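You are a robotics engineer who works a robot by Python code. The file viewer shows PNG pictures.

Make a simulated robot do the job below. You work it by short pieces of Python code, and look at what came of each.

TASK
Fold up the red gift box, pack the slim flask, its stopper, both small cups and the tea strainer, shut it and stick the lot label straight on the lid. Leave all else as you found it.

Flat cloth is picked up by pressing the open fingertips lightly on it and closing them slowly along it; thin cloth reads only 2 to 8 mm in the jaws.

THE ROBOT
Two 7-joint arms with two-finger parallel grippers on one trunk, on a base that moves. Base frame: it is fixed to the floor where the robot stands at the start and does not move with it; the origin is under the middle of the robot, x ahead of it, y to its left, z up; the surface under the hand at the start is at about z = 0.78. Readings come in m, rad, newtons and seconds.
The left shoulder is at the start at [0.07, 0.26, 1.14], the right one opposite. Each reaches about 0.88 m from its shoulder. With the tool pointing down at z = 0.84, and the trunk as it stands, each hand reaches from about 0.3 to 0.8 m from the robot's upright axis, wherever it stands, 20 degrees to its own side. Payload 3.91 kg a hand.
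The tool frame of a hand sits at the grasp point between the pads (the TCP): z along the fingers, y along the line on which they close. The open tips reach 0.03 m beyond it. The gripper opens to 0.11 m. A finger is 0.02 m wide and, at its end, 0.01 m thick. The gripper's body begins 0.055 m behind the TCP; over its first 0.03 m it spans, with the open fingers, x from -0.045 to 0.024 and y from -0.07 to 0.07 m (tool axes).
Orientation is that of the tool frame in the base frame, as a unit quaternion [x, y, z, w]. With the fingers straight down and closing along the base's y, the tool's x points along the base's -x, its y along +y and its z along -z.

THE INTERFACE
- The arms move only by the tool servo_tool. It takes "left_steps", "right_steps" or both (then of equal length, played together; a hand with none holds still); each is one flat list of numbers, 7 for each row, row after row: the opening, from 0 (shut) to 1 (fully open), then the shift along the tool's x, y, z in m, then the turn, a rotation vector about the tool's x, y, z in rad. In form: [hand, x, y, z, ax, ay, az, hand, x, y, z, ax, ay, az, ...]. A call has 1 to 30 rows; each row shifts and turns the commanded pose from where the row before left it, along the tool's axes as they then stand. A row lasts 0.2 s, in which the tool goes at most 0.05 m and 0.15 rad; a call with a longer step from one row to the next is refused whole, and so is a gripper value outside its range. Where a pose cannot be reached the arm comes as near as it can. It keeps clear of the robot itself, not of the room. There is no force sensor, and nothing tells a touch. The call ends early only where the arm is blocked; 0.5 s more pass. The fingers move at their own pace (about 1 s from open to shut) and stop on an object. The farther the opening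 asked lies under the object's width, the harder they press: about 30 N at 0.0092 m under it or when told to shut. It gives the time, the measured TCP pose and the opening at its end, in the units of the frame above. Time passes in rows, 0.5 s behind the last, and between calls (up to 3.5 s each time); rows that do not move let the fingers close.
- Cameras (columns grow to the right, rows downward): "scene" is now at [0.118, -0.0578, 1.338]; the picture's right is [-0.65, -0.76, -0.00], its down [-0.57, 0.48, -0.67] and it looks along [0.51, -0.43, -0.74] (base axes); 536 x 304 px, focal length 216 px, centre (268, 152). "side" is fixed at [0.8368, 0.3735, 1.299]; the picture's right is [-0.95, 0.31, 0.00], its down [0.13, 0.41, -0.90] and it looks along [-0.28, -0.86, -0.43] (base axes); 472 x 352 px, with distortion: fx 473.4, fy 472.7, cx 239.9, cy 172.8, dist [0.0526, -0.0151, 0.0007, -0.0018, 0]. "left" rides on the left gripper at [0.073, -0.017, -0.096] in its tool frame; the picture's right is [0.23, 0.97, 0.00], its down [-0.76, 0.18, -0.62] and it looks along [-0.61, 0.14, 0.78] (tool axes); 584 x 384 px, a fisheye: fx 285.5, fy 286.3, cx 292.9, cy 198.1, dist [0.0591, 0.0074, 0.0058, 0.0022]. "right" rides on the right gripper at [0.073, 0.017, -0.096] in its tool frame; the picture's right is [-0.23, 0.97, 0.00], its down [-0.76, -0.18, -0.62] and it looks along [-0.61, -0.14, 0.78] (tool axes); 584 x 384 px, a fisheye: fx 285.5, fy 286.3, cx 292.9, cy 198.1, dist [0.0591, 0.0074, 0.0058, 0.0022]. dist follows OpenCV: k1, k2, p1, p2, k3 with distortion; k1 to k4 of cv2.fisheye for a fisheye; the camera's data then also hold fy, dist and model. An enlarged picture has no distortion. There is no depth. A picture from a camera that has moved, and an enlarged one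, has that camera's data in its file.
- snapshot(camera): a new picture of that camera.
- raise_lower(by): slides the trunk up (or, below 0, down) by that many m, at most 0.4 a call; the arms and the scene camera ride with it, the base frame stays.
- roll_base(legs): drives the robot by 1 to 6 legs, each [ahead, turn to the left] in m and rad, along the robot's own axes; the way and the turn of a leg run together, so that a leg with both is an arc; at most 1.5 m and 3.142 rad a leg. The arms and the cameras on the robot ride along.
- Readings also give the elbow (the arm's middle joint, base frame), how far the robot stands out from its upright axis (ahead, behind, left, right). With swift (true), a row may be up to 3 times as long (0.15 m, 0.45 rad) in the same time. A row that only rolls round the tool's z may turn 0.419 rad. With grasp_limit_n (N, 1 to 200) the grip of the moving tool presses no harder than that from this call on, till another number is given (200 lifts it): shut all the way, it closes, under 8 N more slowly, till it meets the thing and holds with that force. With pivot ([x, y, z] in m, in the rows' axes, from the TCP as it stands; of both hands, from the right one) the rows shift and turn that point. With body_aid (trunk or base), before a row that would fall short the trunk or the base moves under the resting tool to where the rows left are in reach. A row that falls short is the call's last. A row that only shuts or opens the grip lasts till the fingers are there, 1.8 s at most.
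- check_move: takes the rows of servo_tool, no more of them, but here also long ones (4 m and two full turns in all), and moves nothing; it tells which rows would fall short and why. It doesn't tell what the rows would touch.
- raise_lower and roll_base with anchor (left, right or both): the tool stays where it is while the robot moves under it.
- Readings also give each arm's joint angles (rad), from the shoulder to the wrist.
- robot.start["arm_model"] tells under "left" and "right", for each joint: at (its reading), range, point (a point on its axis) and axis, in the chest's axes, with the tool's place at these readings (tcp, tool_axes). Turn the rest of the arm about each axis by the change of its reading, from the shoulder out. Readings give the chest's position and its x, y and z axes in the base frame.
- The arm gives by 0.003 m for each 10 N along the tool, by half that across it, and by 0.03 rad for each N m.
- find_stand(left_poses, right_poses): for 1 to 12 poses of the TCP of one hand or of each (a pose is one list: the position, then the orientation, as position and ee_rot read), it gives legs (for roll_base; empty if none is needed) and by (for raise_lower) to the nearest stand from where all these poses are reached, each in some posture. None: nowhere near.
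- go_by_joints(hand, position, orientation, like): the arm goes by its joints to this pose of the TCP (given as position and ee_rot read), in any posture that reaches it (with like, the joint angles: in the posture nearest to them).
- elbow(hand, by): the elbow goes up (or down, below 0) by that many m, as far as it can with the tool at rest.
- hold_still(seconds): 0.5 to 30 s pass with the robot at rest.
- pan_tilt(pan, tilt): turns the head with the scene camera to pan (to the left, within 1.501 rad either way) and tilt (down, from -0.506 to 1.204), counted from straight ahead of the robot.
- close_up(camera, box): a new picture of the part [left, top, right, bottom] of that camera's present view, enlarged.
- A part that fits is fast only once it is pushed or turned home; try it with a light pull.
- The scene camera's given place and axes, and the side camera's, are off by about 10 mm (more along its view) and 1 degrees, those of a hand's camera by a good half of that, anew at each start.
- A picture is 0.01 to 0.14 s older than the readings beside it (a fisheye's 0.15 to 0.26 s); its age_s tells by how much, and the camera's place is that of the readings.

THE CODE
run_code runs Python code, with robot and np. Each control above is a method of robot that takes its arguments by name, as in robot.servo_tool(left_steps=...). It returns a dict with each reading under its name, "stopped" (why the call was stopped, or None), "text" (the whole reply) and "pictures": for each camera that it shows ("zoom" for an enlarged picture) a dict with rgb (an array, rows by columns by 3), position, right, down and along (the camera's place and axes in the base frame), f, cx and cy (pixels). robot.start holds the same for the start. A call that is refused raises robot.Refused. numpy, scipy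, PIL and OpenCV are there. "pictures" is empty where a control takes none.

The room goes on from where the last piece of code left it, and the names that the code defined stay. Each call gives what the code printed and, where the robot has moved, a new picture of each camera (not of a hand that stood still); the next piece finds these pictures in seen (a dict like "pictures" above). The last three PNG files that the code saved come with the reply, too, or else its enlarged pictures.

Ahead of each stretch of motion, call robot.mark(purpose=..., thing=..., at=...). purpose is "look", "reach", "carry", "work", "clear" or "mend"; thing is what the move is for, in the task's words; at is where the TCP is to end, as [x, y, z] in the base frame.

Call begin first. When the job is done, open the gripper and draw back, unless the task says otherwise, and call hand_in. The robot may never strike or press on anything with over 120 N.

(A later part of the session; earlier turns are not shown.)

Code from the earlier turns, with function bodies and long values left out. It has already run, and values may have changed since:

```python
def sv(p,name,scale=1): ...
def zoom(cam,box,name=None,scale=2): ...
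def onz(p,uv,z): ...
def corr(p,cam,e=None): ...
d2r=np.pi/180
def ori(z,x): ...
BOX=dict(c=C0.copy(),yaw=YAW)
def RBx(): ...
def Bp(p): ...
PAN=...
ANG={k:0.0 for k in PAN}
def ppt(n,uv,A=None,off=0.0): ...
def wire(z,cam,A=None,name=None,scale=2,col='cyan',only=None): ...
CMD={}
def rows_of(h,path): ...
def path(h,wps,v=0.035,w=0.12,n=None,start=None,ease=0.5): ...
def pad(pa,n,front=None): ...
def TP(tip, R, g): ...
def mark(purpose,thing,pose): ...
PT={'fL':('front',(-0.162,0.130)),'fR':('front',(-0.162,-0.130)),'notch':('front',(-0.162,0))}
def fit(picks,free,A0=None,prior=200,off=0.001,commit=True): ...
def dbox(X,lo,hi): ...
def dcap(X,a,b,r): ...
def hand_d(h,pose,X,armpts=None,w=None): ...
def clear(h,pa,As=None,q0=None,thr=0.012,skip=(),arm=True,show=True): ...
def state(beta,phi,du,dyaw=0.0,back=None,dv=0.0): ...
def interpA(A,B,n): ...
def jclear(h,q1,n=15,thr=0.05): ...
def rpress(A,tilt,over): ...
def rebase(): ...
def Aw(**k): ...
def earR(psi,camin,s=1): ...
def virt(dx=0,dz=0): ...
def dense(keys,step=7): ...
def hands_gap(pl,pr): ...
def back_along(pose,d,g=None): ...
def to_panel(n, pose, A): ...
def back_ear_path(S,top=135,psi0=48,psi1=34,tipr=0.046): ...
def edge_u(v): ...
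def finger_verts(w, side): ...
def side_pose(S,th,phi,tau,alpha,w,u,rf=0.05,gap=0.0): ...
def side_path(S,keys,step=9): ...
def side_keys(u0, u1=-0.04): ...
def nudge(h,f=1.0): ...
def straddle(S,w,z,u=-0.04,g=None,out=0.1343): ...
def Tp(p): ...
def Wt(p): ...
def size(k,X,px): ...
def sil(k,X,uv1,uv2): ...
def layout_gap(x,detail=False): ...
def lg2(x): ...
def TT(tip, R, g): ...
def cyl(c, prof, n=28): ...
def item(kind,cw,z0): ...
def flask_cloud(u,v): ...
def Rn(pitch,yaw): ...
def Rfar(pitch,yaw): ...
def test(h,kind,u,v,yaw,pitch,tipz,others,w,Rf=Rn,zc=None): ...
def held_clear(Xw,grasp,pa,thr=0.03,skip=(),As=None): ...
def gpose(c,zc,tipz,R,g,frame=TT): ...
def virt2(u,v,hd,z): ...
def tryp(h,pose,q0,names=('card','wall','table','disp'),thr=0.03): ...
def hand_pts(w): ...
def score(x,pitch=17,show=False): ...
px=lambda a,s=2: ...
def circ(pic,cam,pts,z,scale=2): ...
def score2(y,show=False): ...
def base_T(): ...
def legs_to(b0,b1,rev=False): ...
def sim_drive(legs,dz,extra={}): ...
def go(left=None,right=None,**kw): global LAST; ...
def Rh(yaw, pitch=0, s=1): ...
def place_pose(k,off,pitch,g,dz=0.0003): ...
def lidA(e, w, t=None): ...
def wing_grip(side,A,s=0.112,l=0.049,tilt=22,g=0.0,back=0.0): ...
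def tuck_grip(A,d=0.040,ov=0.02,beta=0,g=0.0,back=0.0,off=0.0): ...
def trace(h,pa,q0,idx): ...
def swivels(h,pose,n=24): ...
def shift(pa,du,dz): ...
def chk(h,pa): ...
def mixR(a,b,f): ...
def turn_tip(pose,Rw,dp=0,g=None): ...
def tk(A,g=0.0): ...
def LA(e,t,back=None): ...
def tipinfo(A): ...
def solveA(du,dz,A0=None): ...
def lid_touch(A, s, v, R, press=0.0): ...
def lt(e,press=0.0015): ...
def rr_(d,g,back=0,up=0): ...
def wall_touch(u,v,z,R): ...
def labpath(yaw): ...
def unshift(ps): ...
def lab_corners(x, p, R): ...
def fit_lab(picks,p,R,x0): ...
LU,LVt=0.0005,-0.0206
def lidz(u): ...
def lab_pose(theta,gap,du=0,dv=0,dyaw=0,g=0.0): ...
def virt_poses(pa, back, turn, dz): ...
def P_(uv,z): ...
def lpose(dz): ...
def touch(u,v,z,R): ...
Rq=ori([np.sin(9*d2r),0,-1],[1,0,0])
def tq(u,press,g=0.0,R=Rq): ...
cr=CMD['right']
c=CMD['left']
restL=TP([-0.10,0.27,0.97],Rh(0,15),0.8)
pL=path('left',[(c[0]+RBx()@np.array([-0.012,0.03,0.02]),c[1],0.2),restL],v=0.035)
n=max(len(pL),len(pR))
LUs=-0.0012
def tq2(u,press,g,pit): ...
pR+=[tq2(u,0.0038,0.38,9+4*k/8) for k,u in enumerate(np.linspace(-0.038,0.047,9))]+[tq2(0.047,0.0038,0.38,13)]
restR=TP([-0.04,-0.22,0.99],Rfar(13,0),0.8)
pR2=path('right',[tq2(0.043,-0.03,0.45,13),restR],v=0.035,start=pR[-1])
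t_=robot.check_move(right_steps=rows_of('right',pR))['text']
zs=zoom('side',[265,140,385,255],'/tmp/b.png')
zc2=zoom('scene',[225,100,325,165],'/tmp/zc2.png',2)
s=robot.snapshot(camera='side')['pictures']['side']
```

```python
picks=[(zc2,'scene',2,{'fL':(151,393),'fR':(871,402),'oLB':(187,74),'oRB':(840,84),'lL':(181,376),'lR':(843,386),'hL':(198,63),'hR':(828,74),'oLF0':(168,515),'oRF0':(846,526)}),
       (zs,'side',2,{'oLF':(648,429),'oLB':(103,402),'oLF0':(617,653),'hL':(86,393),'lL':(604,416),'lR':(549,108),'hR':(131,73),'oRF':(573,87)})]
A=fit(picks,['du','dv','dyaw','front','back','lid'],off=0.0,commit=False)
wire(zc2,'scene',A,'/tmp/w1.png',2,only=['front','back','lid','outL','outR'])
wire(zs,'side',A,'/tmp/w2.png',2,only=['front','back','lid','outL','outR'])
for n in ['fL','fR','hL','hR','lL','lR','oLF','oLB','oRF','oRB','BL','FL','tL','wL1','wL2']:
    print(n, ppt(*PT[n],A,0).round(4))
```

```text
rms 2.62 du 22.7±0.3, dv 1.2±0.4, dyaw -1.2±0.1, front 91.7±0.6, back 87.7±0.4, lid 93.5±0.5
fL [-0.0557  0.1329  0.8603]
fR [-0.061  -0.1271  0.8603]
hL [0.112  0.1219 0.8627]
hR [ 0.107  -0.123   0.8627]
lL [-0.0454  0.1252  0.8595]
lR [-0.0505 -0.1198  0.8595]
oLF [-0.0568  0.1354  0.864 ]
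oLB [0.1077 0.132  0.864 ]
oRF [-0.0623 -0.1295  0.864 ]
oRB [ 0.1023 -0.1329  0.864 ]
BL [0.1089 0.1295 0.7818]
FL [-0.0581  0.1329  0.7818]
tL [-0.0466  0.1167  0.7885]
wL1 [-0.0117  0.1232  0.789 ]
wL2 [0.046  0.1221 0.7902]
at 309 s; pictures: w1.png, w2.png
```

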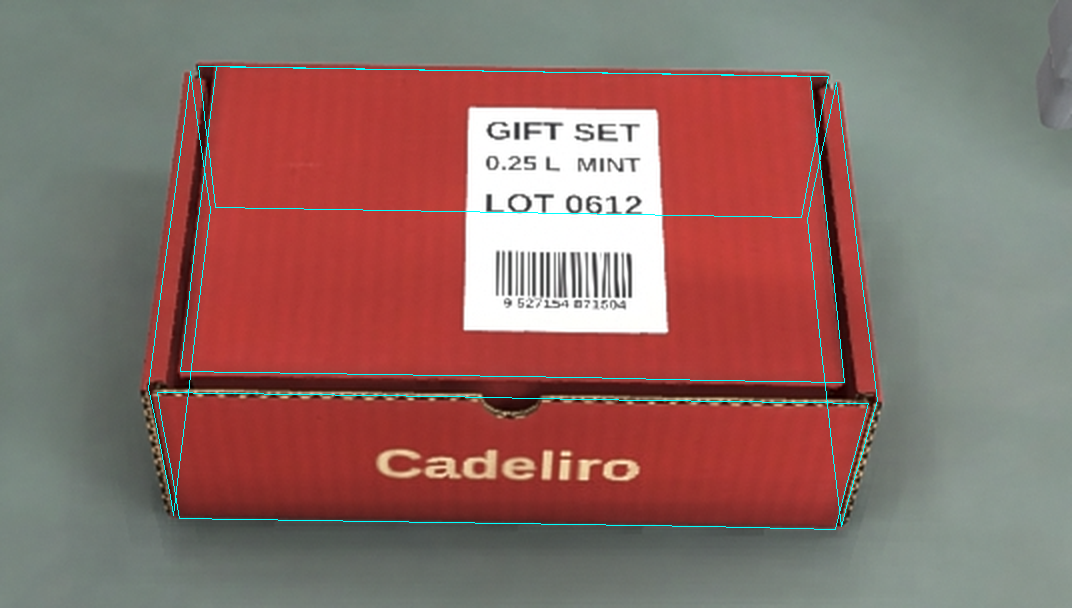

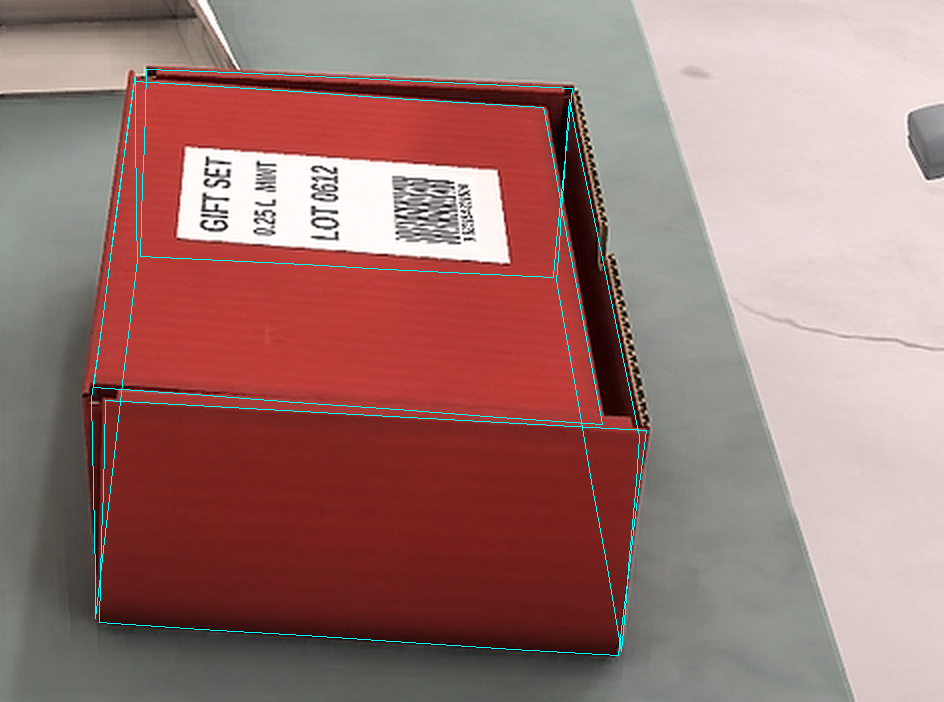

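```python
za=zoom('side',[248,140,402,255]); zb=zoom('scene',[225,100,325,165])
r=robot.hold_still(seconds=15)
za2=zoom('side',[248,140,402,255],'/tmp/a2.png',2); zb2=zoom('scene',[225,100,325,165],'/tmp/b2.png',2)
import cv2
for a,b,n in ((za,za2,'side'),(zb,zb2,'scene')):
    ga=cv2.GaussianBlur(cv2.cvtColor(a['rgb'],cv2.COLOR_RGB2GRAY),(0,0),1.2); gb=cv2.GaussianBlur(cv2.cvtColor(b['rgb'],cv2.COLOR_RGB2GRAY),(0,0),1.2)
    p=cv2.goodFeaturesToTrack(ga,60,0.03,8); q,st,_=cv2.calcOpticalFlowPyrLK(ga,gb,p,None)
    d=np.linalg.norm((q-p)[st[:,0]==1],axis=-1); print(n,len(d),'median shift px',np.median(d).round(2),'max',d.max().round(2))
s=robot.snapshot(camera='scene')['pictures']['scene']; sv(s,'/tmp/scene_full.png',2)
print(r['text'])
```

```text
side 60 median shift px 0.01 max 1.98
scene 60 median shift px 0.82 max 1.46
time_s: 323.7
left_position: [0.3888, -0.1417, 0.979]
left_ee_rot: [0.658, 0.443, 0.338, 0.507]
left_width: 0.0879
left_joint angles: [0.187, 0.581, -0.913, 2.258, 1.042, -0.846, -1.569]
left_elbow: [0.1276, 0.1775, 0.9455]
right_position: [0.2782, -0.6235, 1.0178]
right_ee_rot: [0.974, -0.193, 0.113, 0.023]
right_width: 0.0884
right_joint angles: [1.824, 0.511, -1.979, 1.663, -1.171, -0.016, -0.435]
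right_elbow: [0.0286, -0.7194, 1.3391]
trunk travel left (down, up): [-0.776, 0.164]
robot x, y, heading: [-0.1822, -0.1742, -0.398]
stands out: [0.672, 0.284, 0.526, 0.499]
chest position: [-0.1832, -0.1724, 1.2669]
chest axes: [[0.922, -0.3872, -0.0002], [0.3872, 0.922, 0.0], [0.0001, -0.0001, 1.0]]
head pan, tilt: [0.0, 0.949]
at 324 s; pictures: scene, side, a2.png, b2.png, scene_full.png
```

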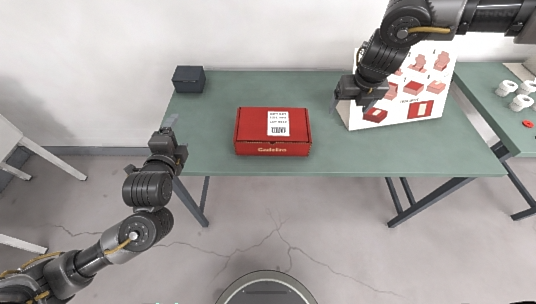

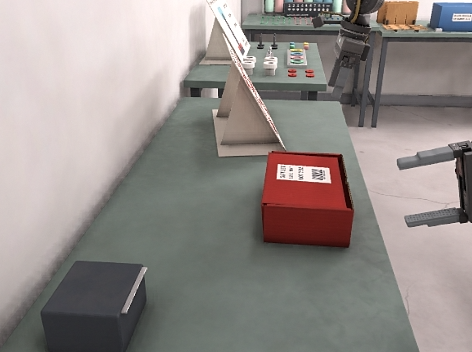

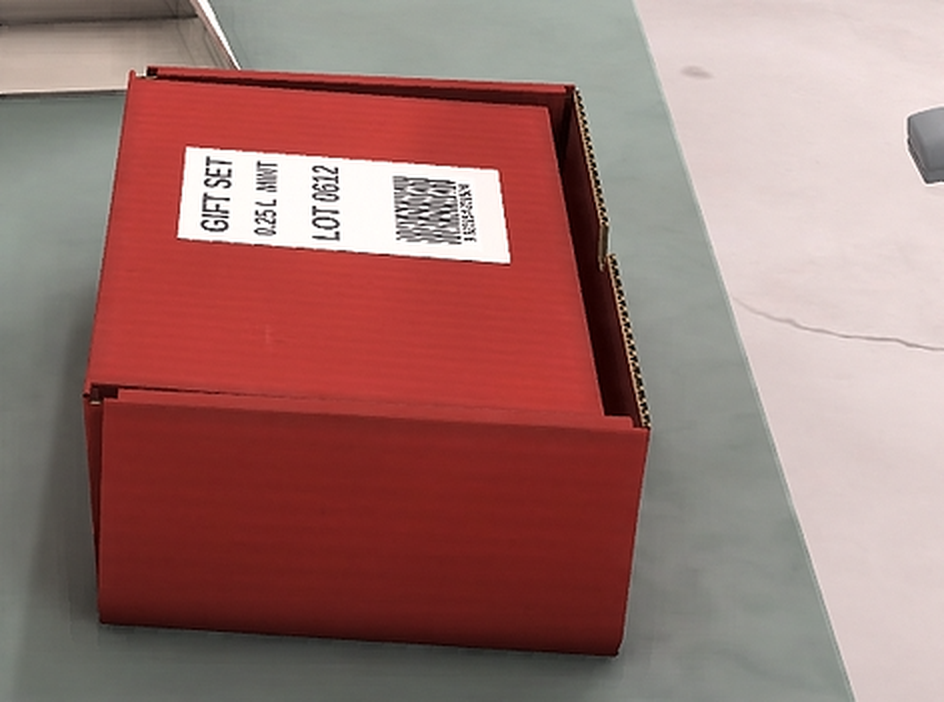

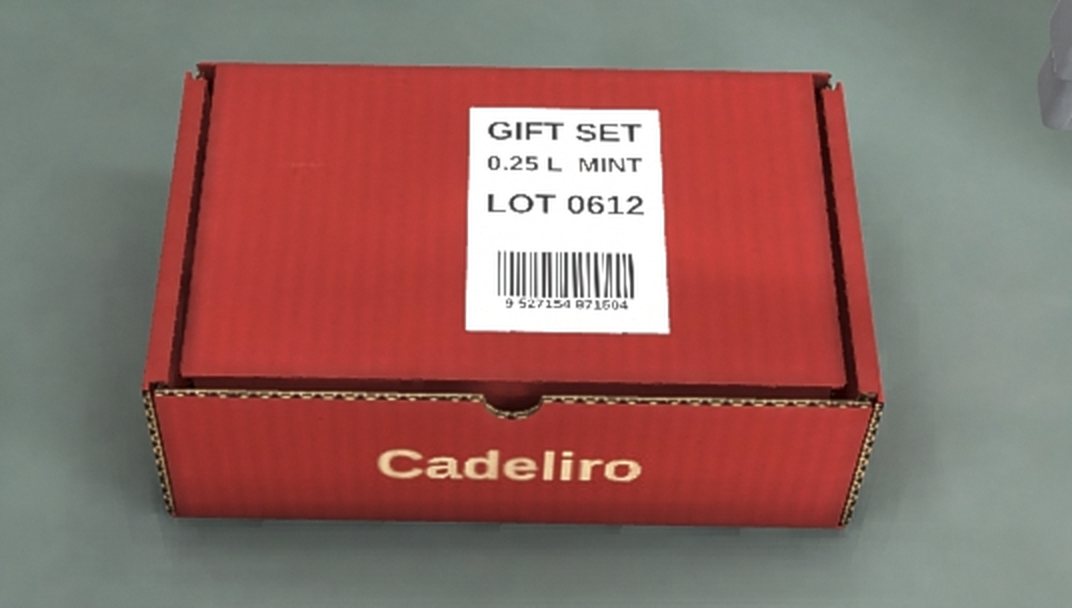

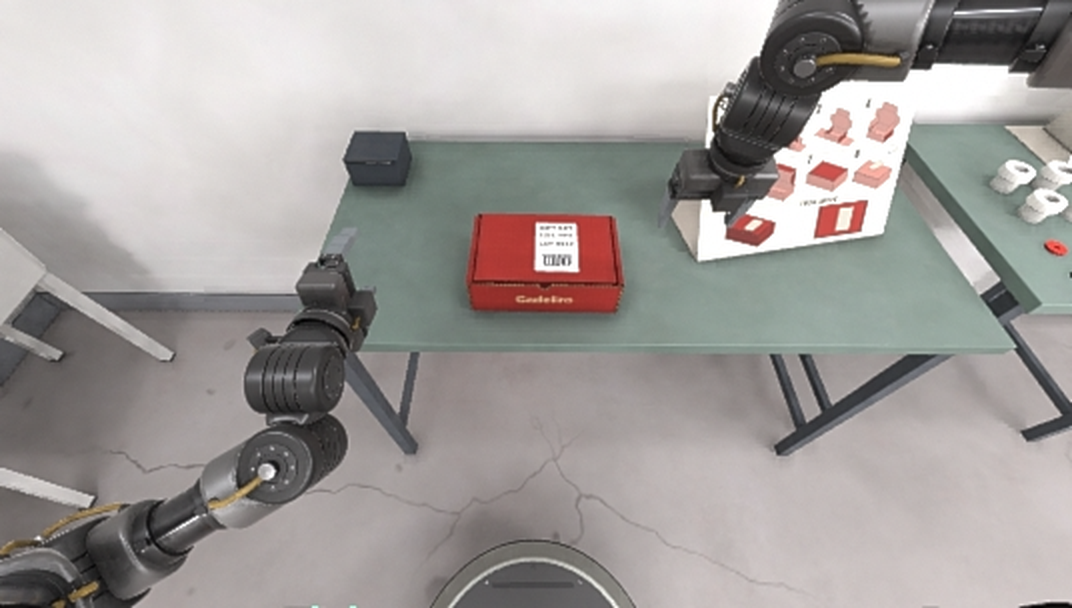

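```python
z1=zoom('side',[235,192,313,250],'/tmp/c1.png',2)
z2=zoom('side',[310,192,388,250],'/tmp/c2.png',2)
z3=zoom('scene',[330,80,450,140],'/tmp/c3.png',2)
```

```text
at 324 s; pictures: c1.png, c2.png, c3.png
```

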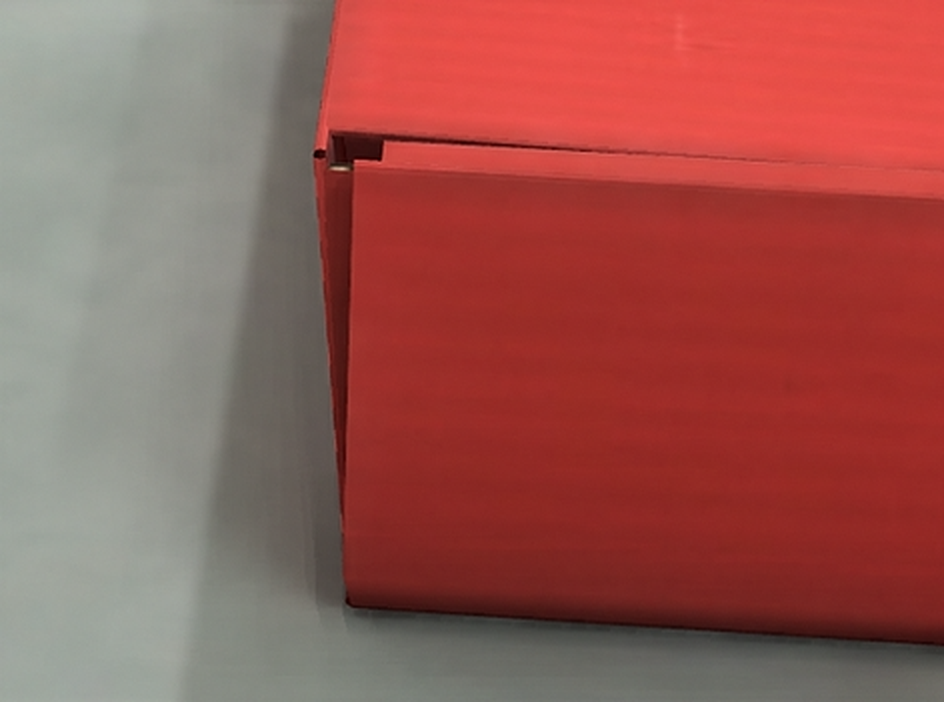

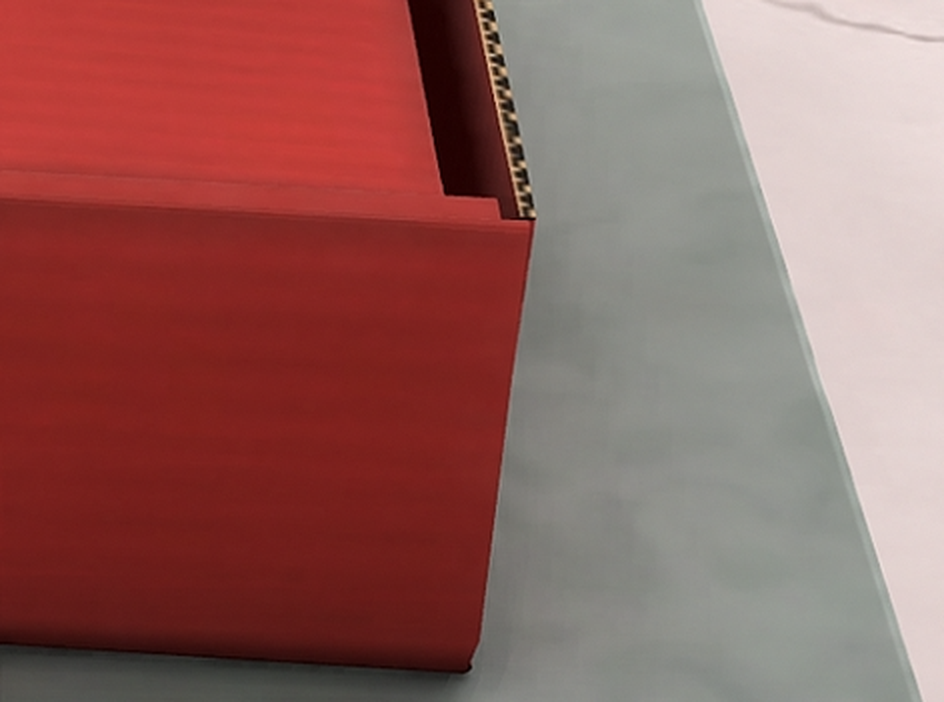

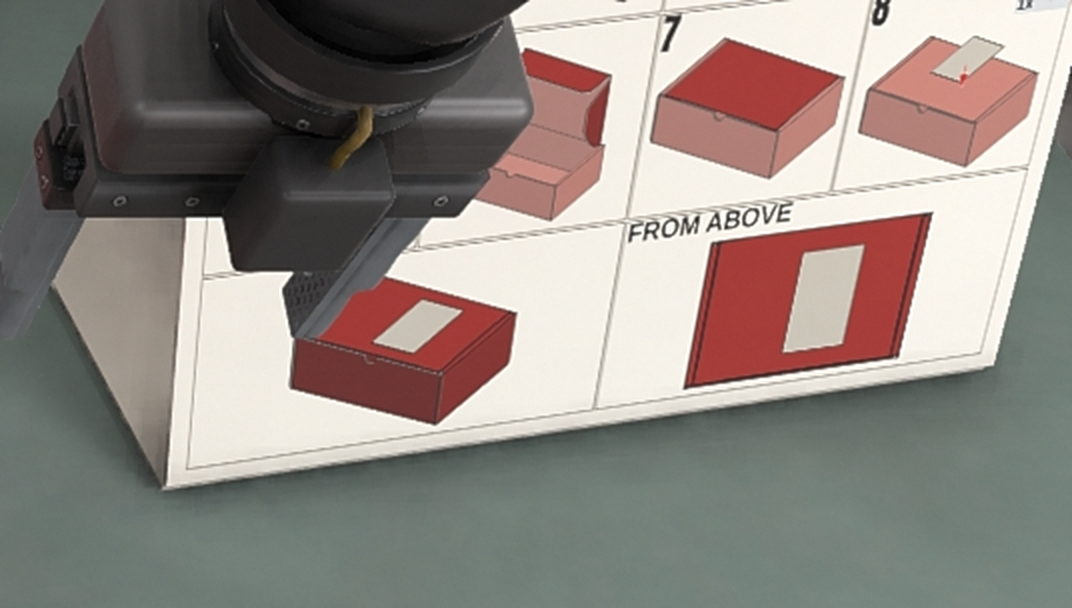

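```python
print(LUs, LVt)
picks=[(zb2,'scene',2,{'fL':(152,393),'fR':(873,402),'oLB':(188,74),'oRB':(842,84),'oLF0':(170,515),'oRF0':(848,526)}),
       (za2,'side',2,{'oLF':(646,430),'oLB':(104,402),'oLF0':(617,653),'oRF':(571,87)})]
A=fit(picks,['du','dv','dyaw','front'],off=0.0,commit=False)
A['back']=85.5; A['lid']=95.9
wire(z1,'side',A,'/tmp/w1.png',2,only=['front','back','lid','outL','outR'])
wire(z2,'side',A,'/tmp/w2.png',2,only=['front','back','lid','outL','outR'])
print(BOX, CMD['right'])
```

```text
-0.0012 -0.0206
rms 1.38 du 23.1±0.3, dv 0.8±0.6, dyaw -1.1±0.1, front 91.4±0.6
{'c': array([ 0.4058, -0.4393,  0.    ]), 'yaw': np.float64(-0.3897918124736834)} [array([ 0.279 , -0.625 ,  1.0192]), array([[ 0.9013, -0.38  ,  0.2081],
       [-0.3703, -0.925 , -0.0855],
       [ 0.225 , -0.    , -0.9744]]), 0.8]
at 324 s; pictures: w1.png, w2.png
```

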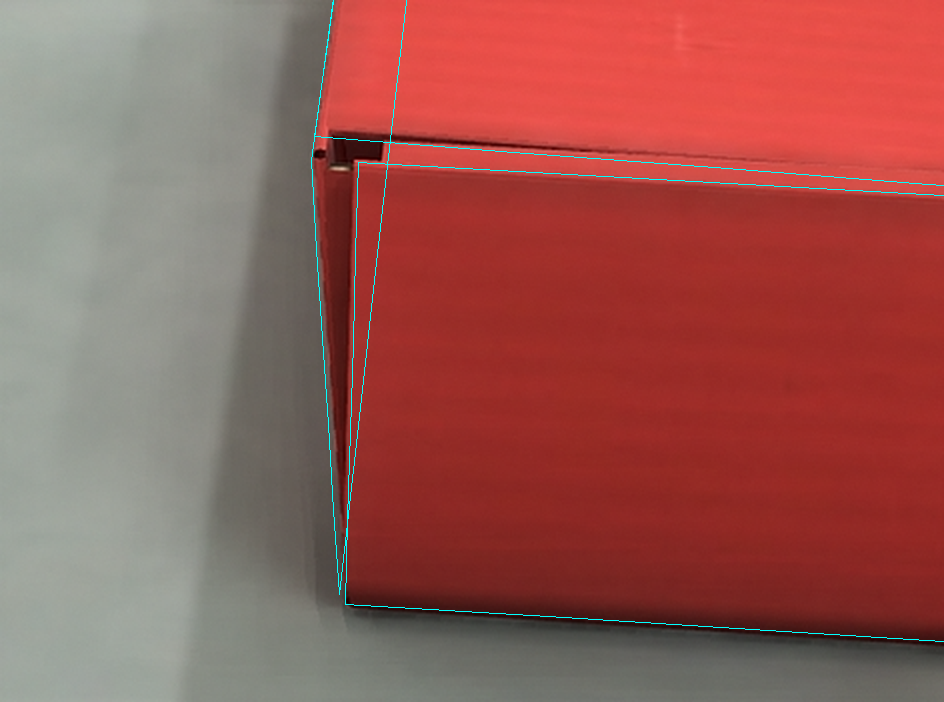

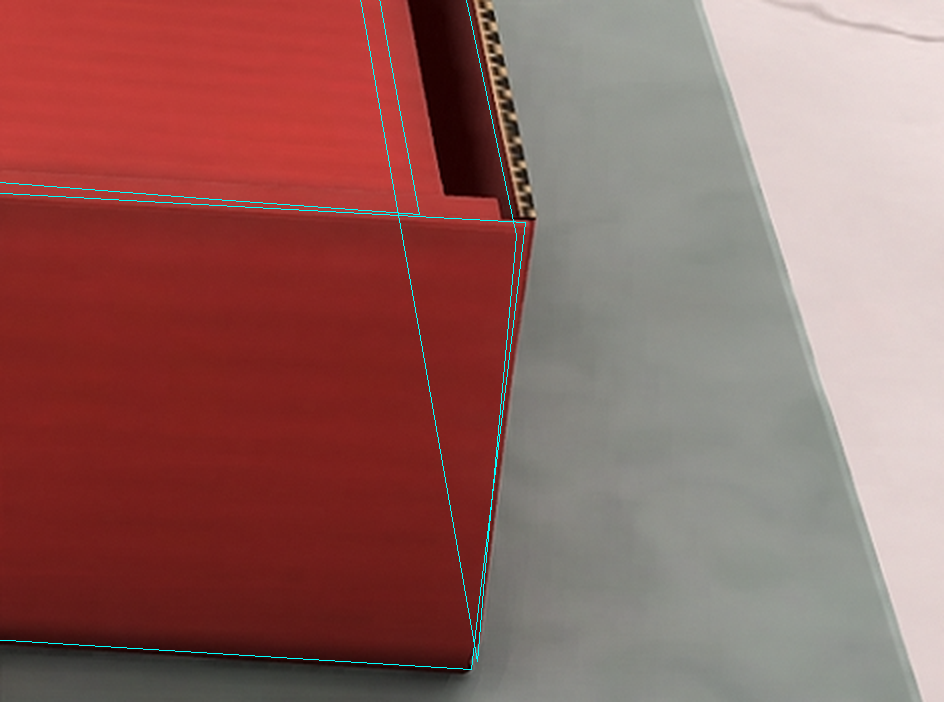

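```python
ANG.update(A); rebase()
Rp=Rfar(13,0)
def lt(u,press,g=0.8):
    p=touch(u,LVt,lidz(u-0.006)+0.0003-press,Rp); return (p[0],p[1],g)
U0=0.024
above=lt(U0,-0.008)
wp1=TP([-0.005,-0.085,0.945],Rp,0.8); wp2=TP([0.022,-0.026,0.895],Rp,0.8)
pa1=path('right',[wp1,wp2,above],v=0.04)
pa2=[lt(U0,-0.003),lt(U0,0.001),lt(U0,0.0035),lt(U0-0.002,0.0035),lt(U0-0.004,0.0035),lt(U0-0.006,0.0035),lt(U0-0.008,0.0035)]
clear('right',pa1+pa2)
print(chk('right',pa1+pa2))
print([Bp(p[0]+0.03*p[1][:,2]).round(3) for p in pa1])
```

```text
right 16 rows; ik err 0.0 finger-lid -3@14
   qmin [ 1.45 -0.27 -2.17  0.42 -1.17  0.   -0.69] qmax [ 1.81  0.46 -1.97  1.61 -1.04  0.29 -0.41]
every row is in reach
[array([-0.052, -0.203,  0.988]), array([-0.04 , -0.172,  0.981]), array([-0.029, -0.143,  0.972]), array([-0.018, -0.116,  0.96 ]), array([-0.007, -0.09 ,  0.947]), array([ 0.003, -0.062,  0.932]), array([ 0.013, -0.037,  0.912]), array([ 0.026, -0.024,  0.888]), array([ 0.033, -0.021,  0.873])]
at 324 s; pictures: scene, side
```

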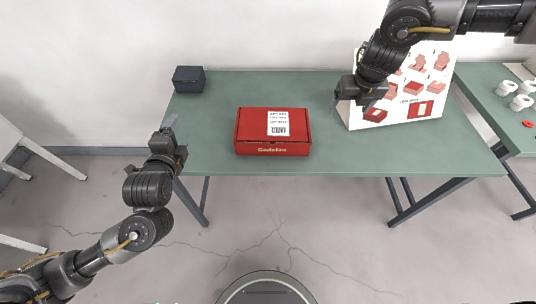

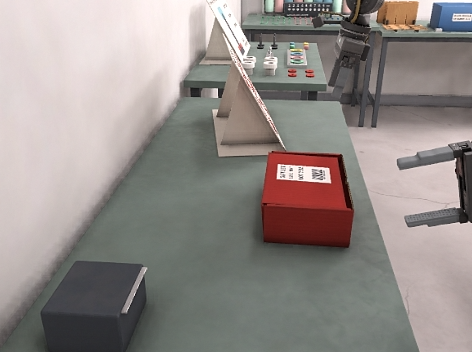

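```python
Rp=Rfar(16,0); U0=0.016
above=lt(U0,-0.008)
wp1=TP([-0.008,-0.085,0.945],Rfar(15,0),0.8); wp2=TP([0.019,-0.026,0.895],Rp,0.8)
pa1=path('right',[wp1,wp2,above],v=0.04)
pa2=[lt(U0,-0.003),lt(U0,0.001),lt(U0,0.0035),lt(U0-0.002,0.0035),lt(U0-0.004,0.0035),lt(U0-0.006,0.0035),lt(U0-0.008,0.0035)]
clear('right',pa1+pa2)
t=chk('right',pa1+pa2); print(t)
assert 'every row is in reach' in t
mark('mend','red gift box (square its back wall by drawing the lid forward)',pa2[-1])
r=go(right=pa1+pa2)
z1b=zoom('side',[235,192,313,250],'/tmp/c1.png',2)
z2b=zoom('side',[310,192,388,250],'/tmp/c2.png',2)
za3=zoom('side',[248,140,402,255],'/tmp/a2.png',2)
```

```text
right 16 rows; ik err 0.0 finger-lid -3@14
   qmin [ 1.47 -0.15 -2.05  0.7  -1.17 -0.03 -0.61] qmax [ 1.81  0.46 -1.97  1.61 -1.04  0.06 -0.39]
every row is in reach
right tip [ 0.0156 -0.0195  0.8641] err mm [-1.3  1.2  2.5] deg [-0.1 -0.5 -0. ] w 0.0884 q [ 1.52 -0.12 -2.08  0.84 -1.01  0.03 -0.5 ] elb [-0.23 -0.17  1.23]
at 327 s; pictures: scene, right, side, c1.png, c2.png, a2.png
```

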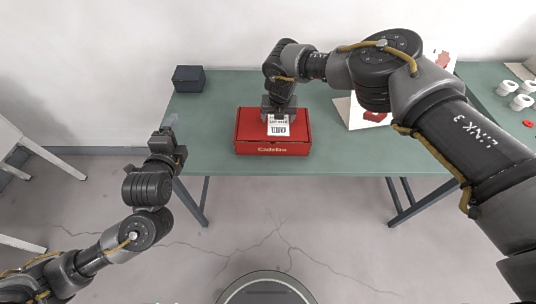

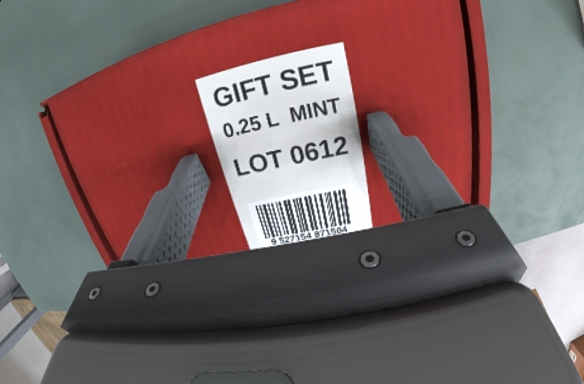

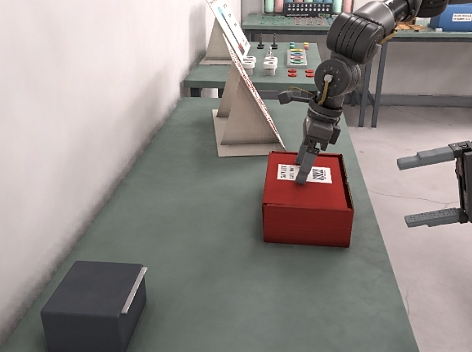

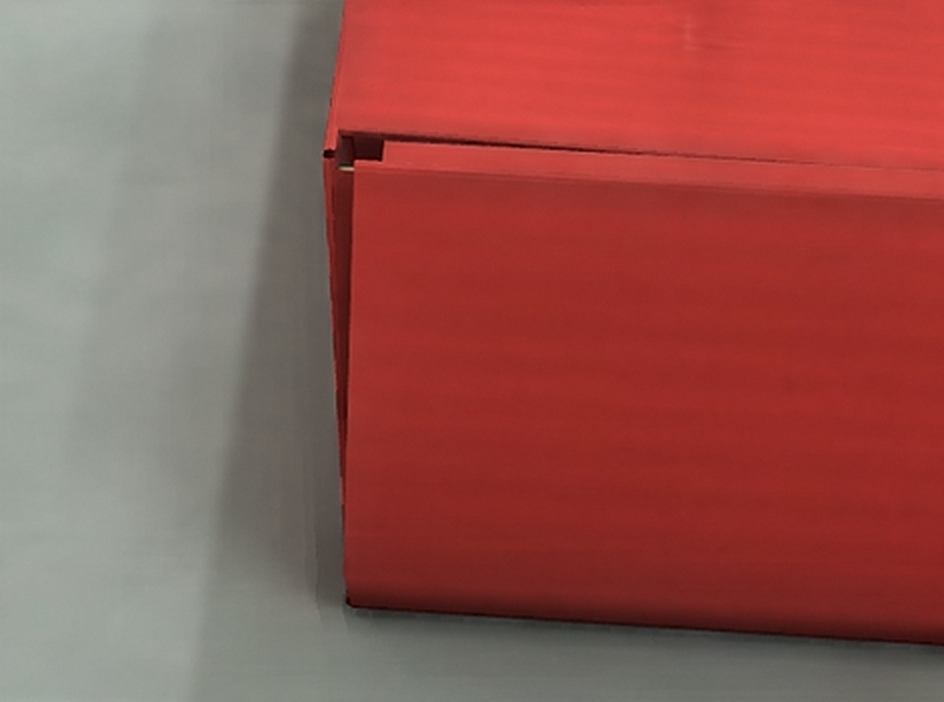

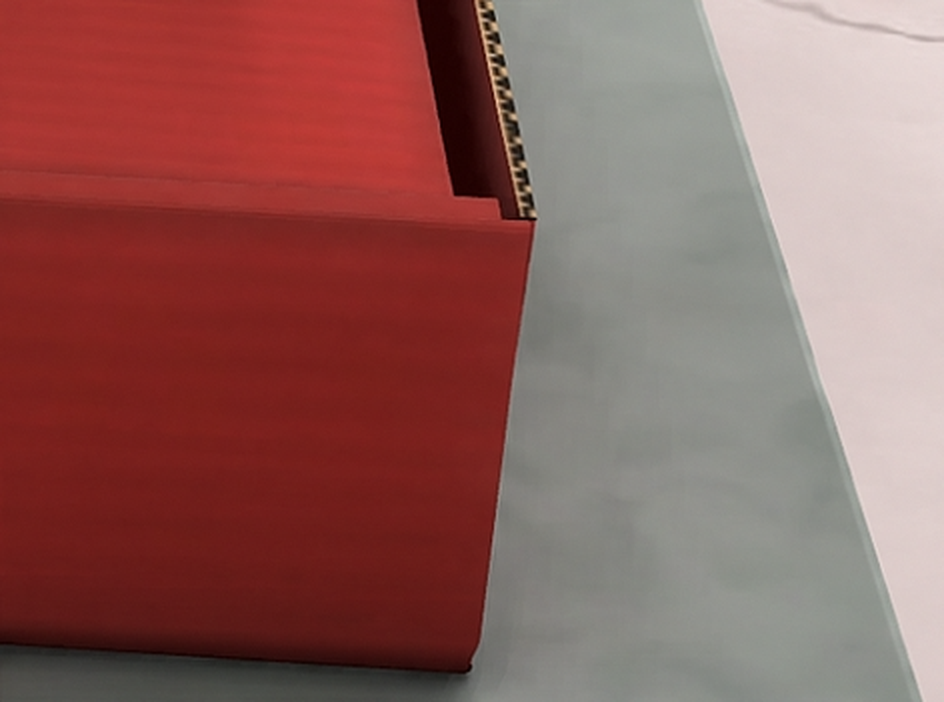

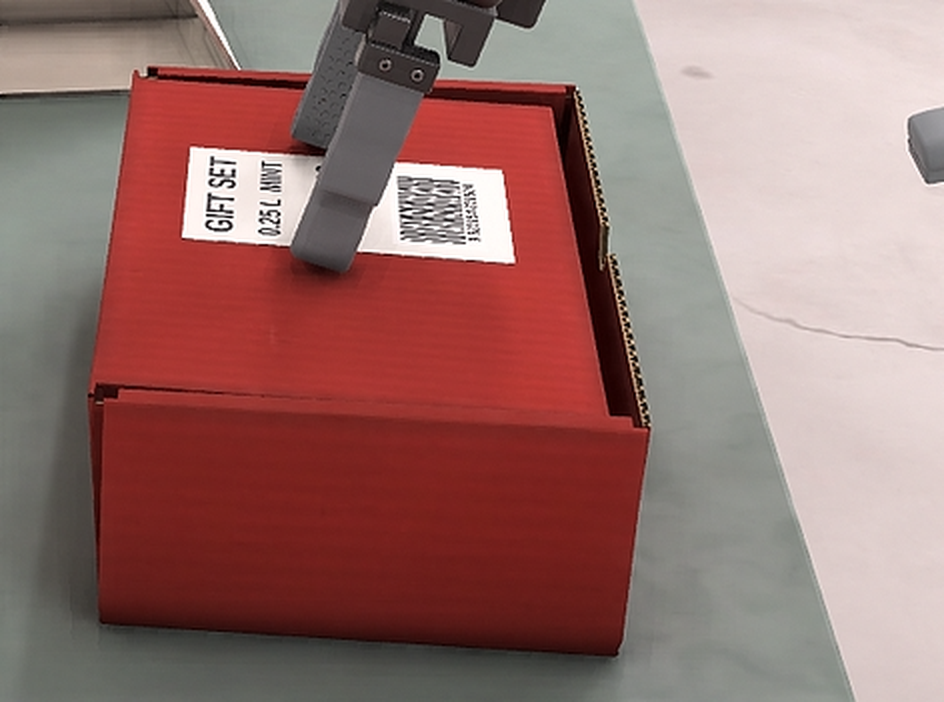

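```python
pa3=[lt(U0-0.008,0.006),lt(U0-0.010,0.006),lt(U0-0.0125,0.006),lt(U0-0.015,0.006)]
mark('mend','red gift box (square its back wall by drawing the lid forward)',pa3[-1])
r=go(right=pa3)
z1c=zoom('side',[235,192,313,250],'/tmp/c1.png',2)
z2c=zoom('side',[310,192,388,250],'/tmp/c2.png',2)
za4=zoom('side',[248,140,402,255],'/tmp/a2.png',2)
```

```text
right tip [ 0.01   -0.0197  0.8654] err mm [-0.   0.9  6.4] deg [-0.1 -0.8  0.2] w 0.0884 q [ 1.52 -0.1  -2.06  0.9  -1.01  0.   -0.48] elb [-0.22 -0.18  1.23]
at 328 s; pictures: scene, right, side, c1.png, c2.png, a2.png
```

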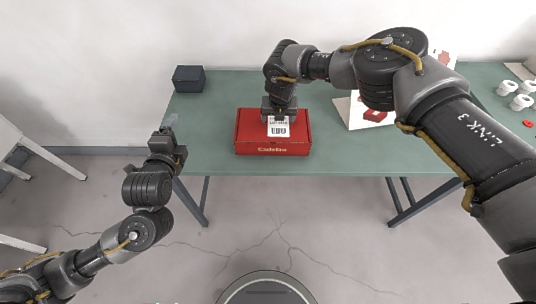

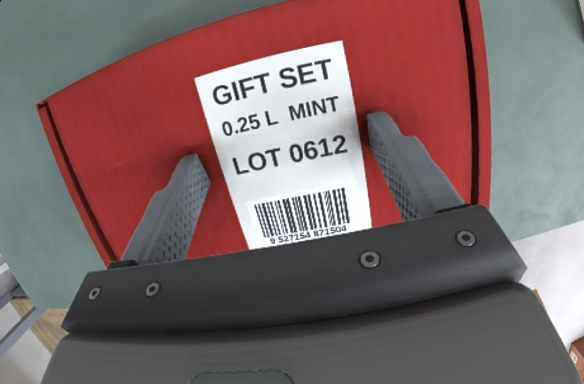

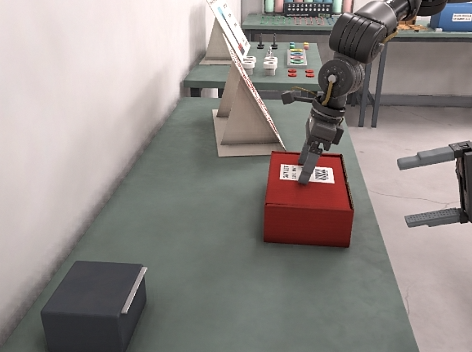

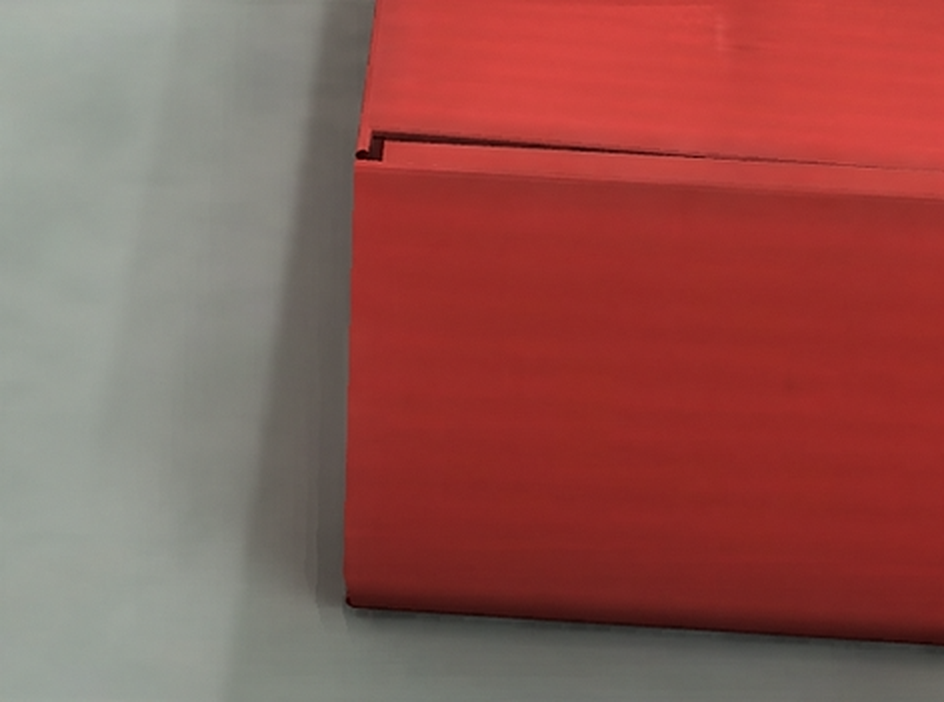

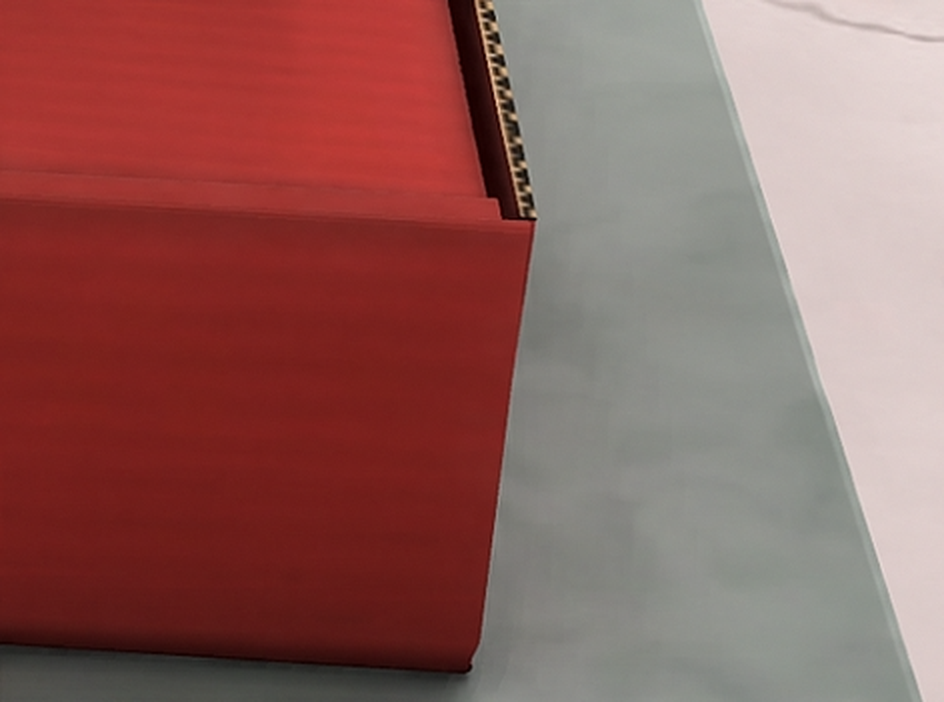

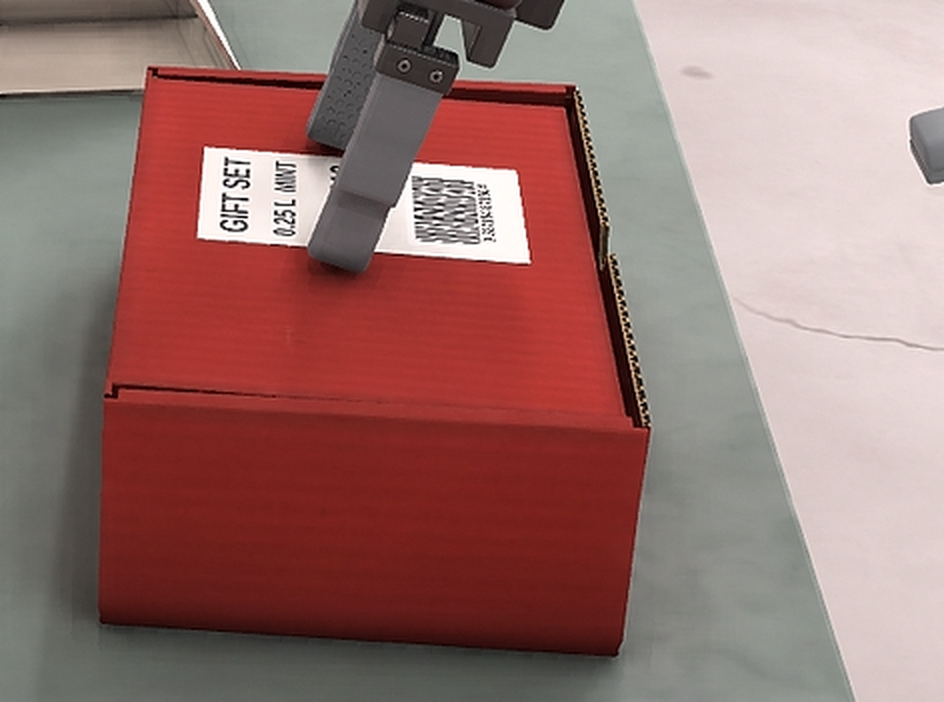

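```python
st=lt(U0-0.018,-0.004)
pa4=[lt(U0-0.016,0.0055),lt(U0-0.017,0.002),st]
pa5=path('right',[TP([-0.005,-0.028,0.905],Rp,0.8),TP([-0.05,-0.09,0.96],Rfar(15,0),0.8),TP([-0.12,-0.19,1.0],Rfar(13,0),0.8)],v=0.04,start=st)
clear('right',pa4+pa5)
t=chk('right',pa4+pa5); print(t)
assert 'every row is in reach' in t
mark('clear','red gift box',pa5[-1])
r=go(right=pa4+pa5)
z1d=zoom('side',[235,192,313,250],'/tmp/c1.png',2)
za5=zoom('side',[248,140,402,255],'/tmp/a2.png',2)
zb5=zoom('scene',[225,100,325,165],'/tmp/b2.png',2)
```

```text
right 12 rows; ik err 0.0 finger-lid -4@0
   qmin [ 1.51 -0.1  -2.05  0.87 -1.26 -0.1  -0.5 ] qmax [ 1.84  0.51 -1.88  1.92 -1.02  0.01 -0.17]
every row is in reach
right tip [-0.1218 -0.1911  1.    ] err mm [-2.1 -1.2 -0. ] deg [ 0.2 -0.6  0.1] w 0.0884 q [ 1.86  0.51 -1.93  1.94 -1.24 -0.08 -0.16] elb [-0.26 -0.41  1.35]
at 331 s; pictures: scene, right, side, c1.png, a2.png, b2.png
```

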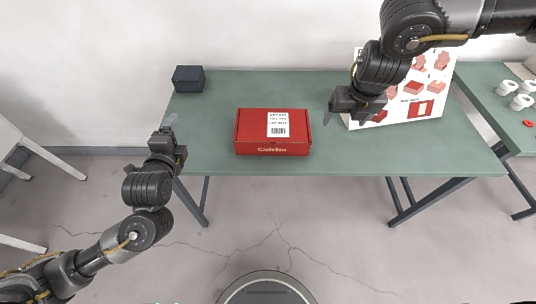

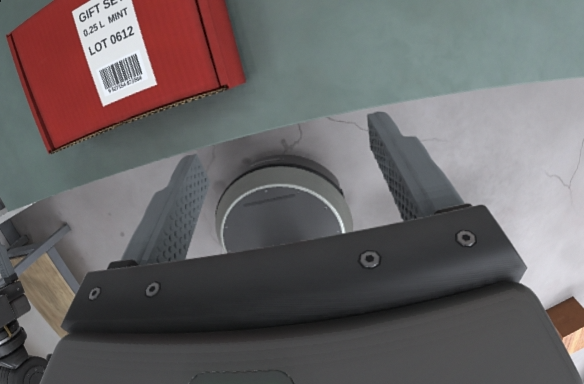

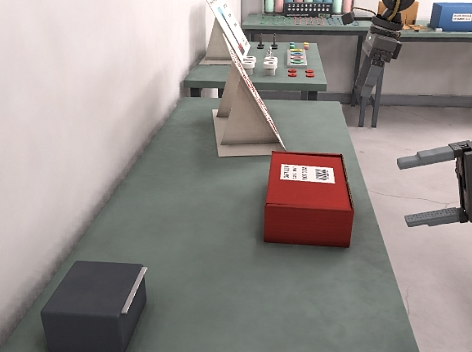

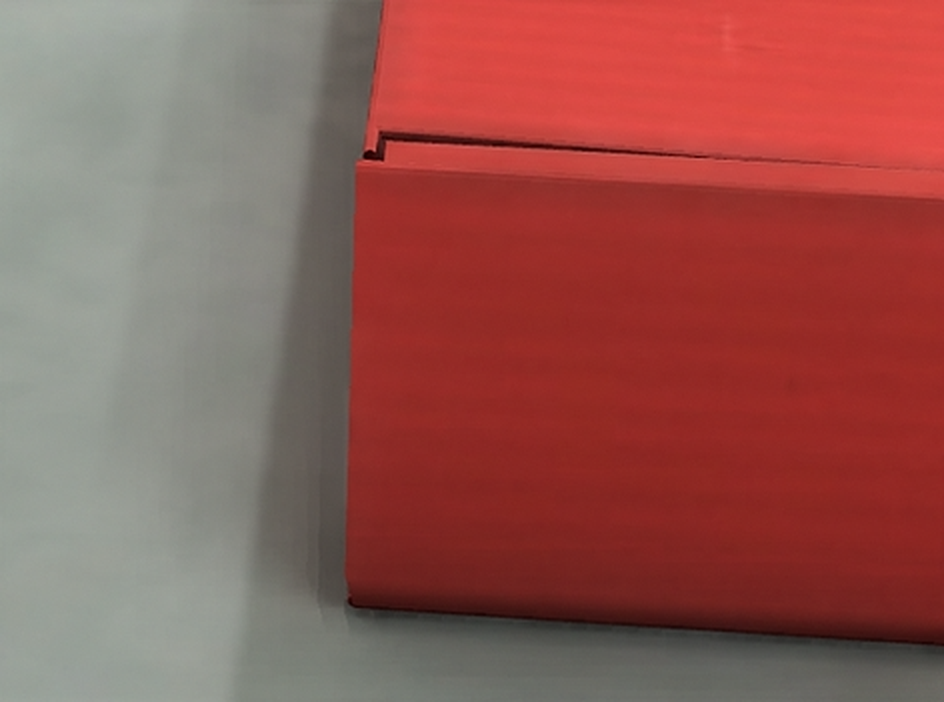

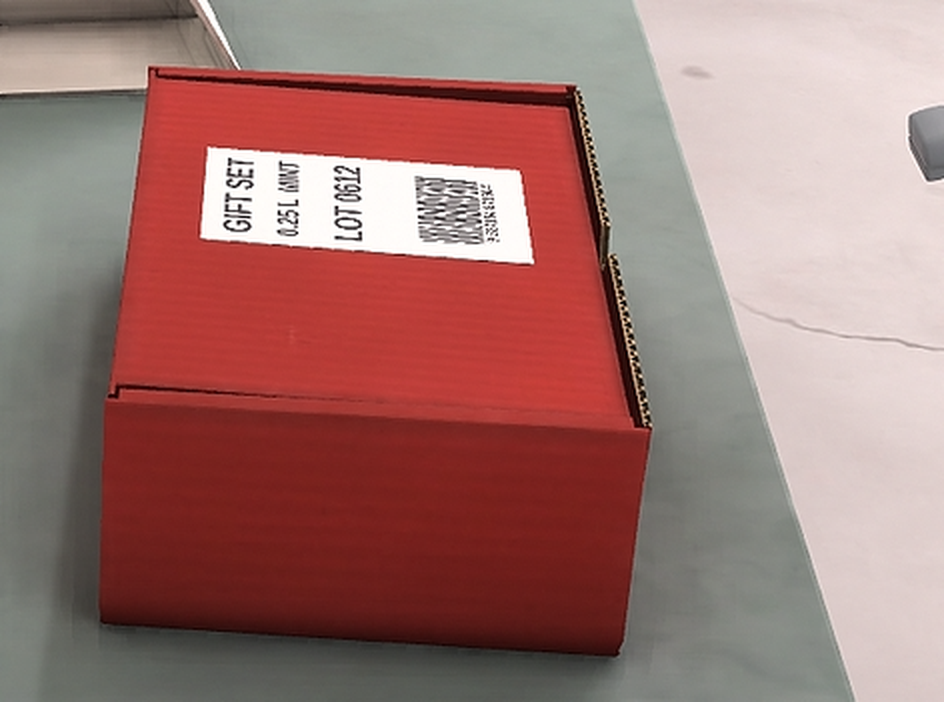

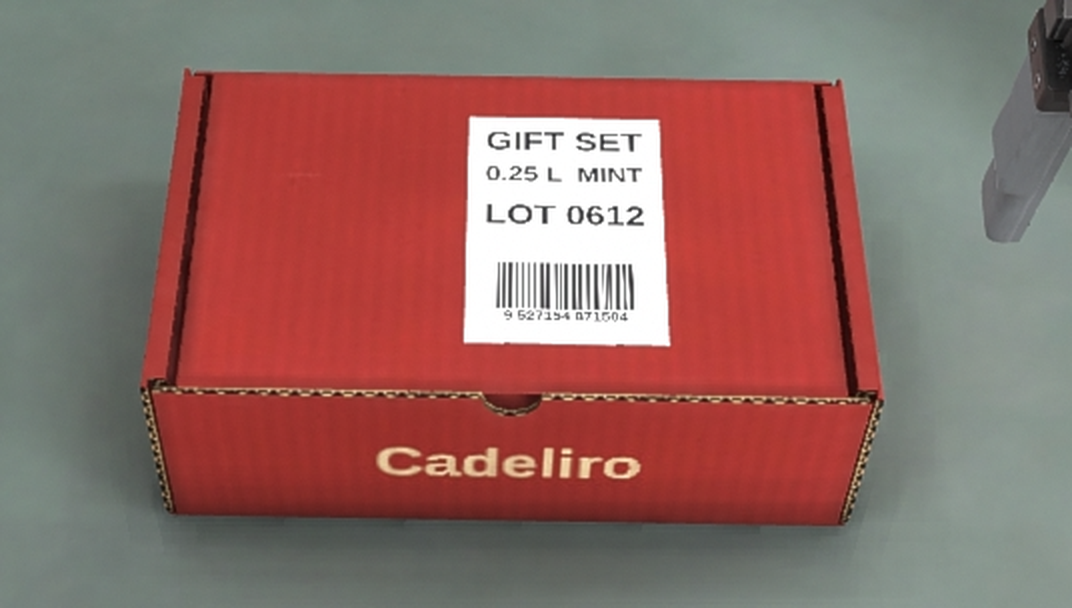

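```python
r=robot.hold_still(seconds=6)
za6=zoom('side',[248,140,402,255]); zb6=zoom('scene',[225,100,325,165],'/tmp/b2.png',2)
ga=cv2.GaussianBlur(cv2.cvtColor(za5['rgb'],cv2.COLOR_RGB2GRAY),(0,0),1.2); gb=cv2.GaussianBlur(cv2.cvtColor(za6['rgb'],cv2.COLOR_RGB2GRAY),(0,0),1.2)
m=np.zeros_like(ga); m[25:335,45:335]=255
p=cv2.goodFeaturesToTrack(ga,60,0.03,8,mask=m); q,st_,_=cv2.calcOpticalFlowPyrLK(ga,gb,p,None)
d=np.linalg.norm((q-p)[st_[:,0]==1],axis=-1); print('side shift px median',np.median(d).round(2),'max',d.max().round(2))
qc=corr(zb5,'scene')
def P(xy,z): return Bp(onz(qc,px(xy),z))
try:
    TL,TR,BLl,BRl=P((470,116),0.8635),P((659,120),0.8635),P((464,342),0.861),P((670,346),0.861)
    HL,HR=P((212,73),0.8643),P((815,84),0.8643)
    ang=lambda a,b: np.degrees(np.arctan2((b-a)[0],-(b-a)[1]))
    print('label top/bottom edge vs hinge, deg',round(ang(TL,TR)-ang(HL,HR),2),round(ang(BLl,BRl)-ang(HL,HR),2))
    print('label centre',np.mean([TL,TR,BLl,BRl],0).round(4))
except Exception as e: print('measure failed',e)
print(r['left_width'],r['right_width'])
```

```text
side shift px median 0.01 max 0.09
measure failed index 1 is out of bounds for axis 0 with size 1
0.0879 0.0884
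at 337 s; pictures: scene, side, b2.png
```

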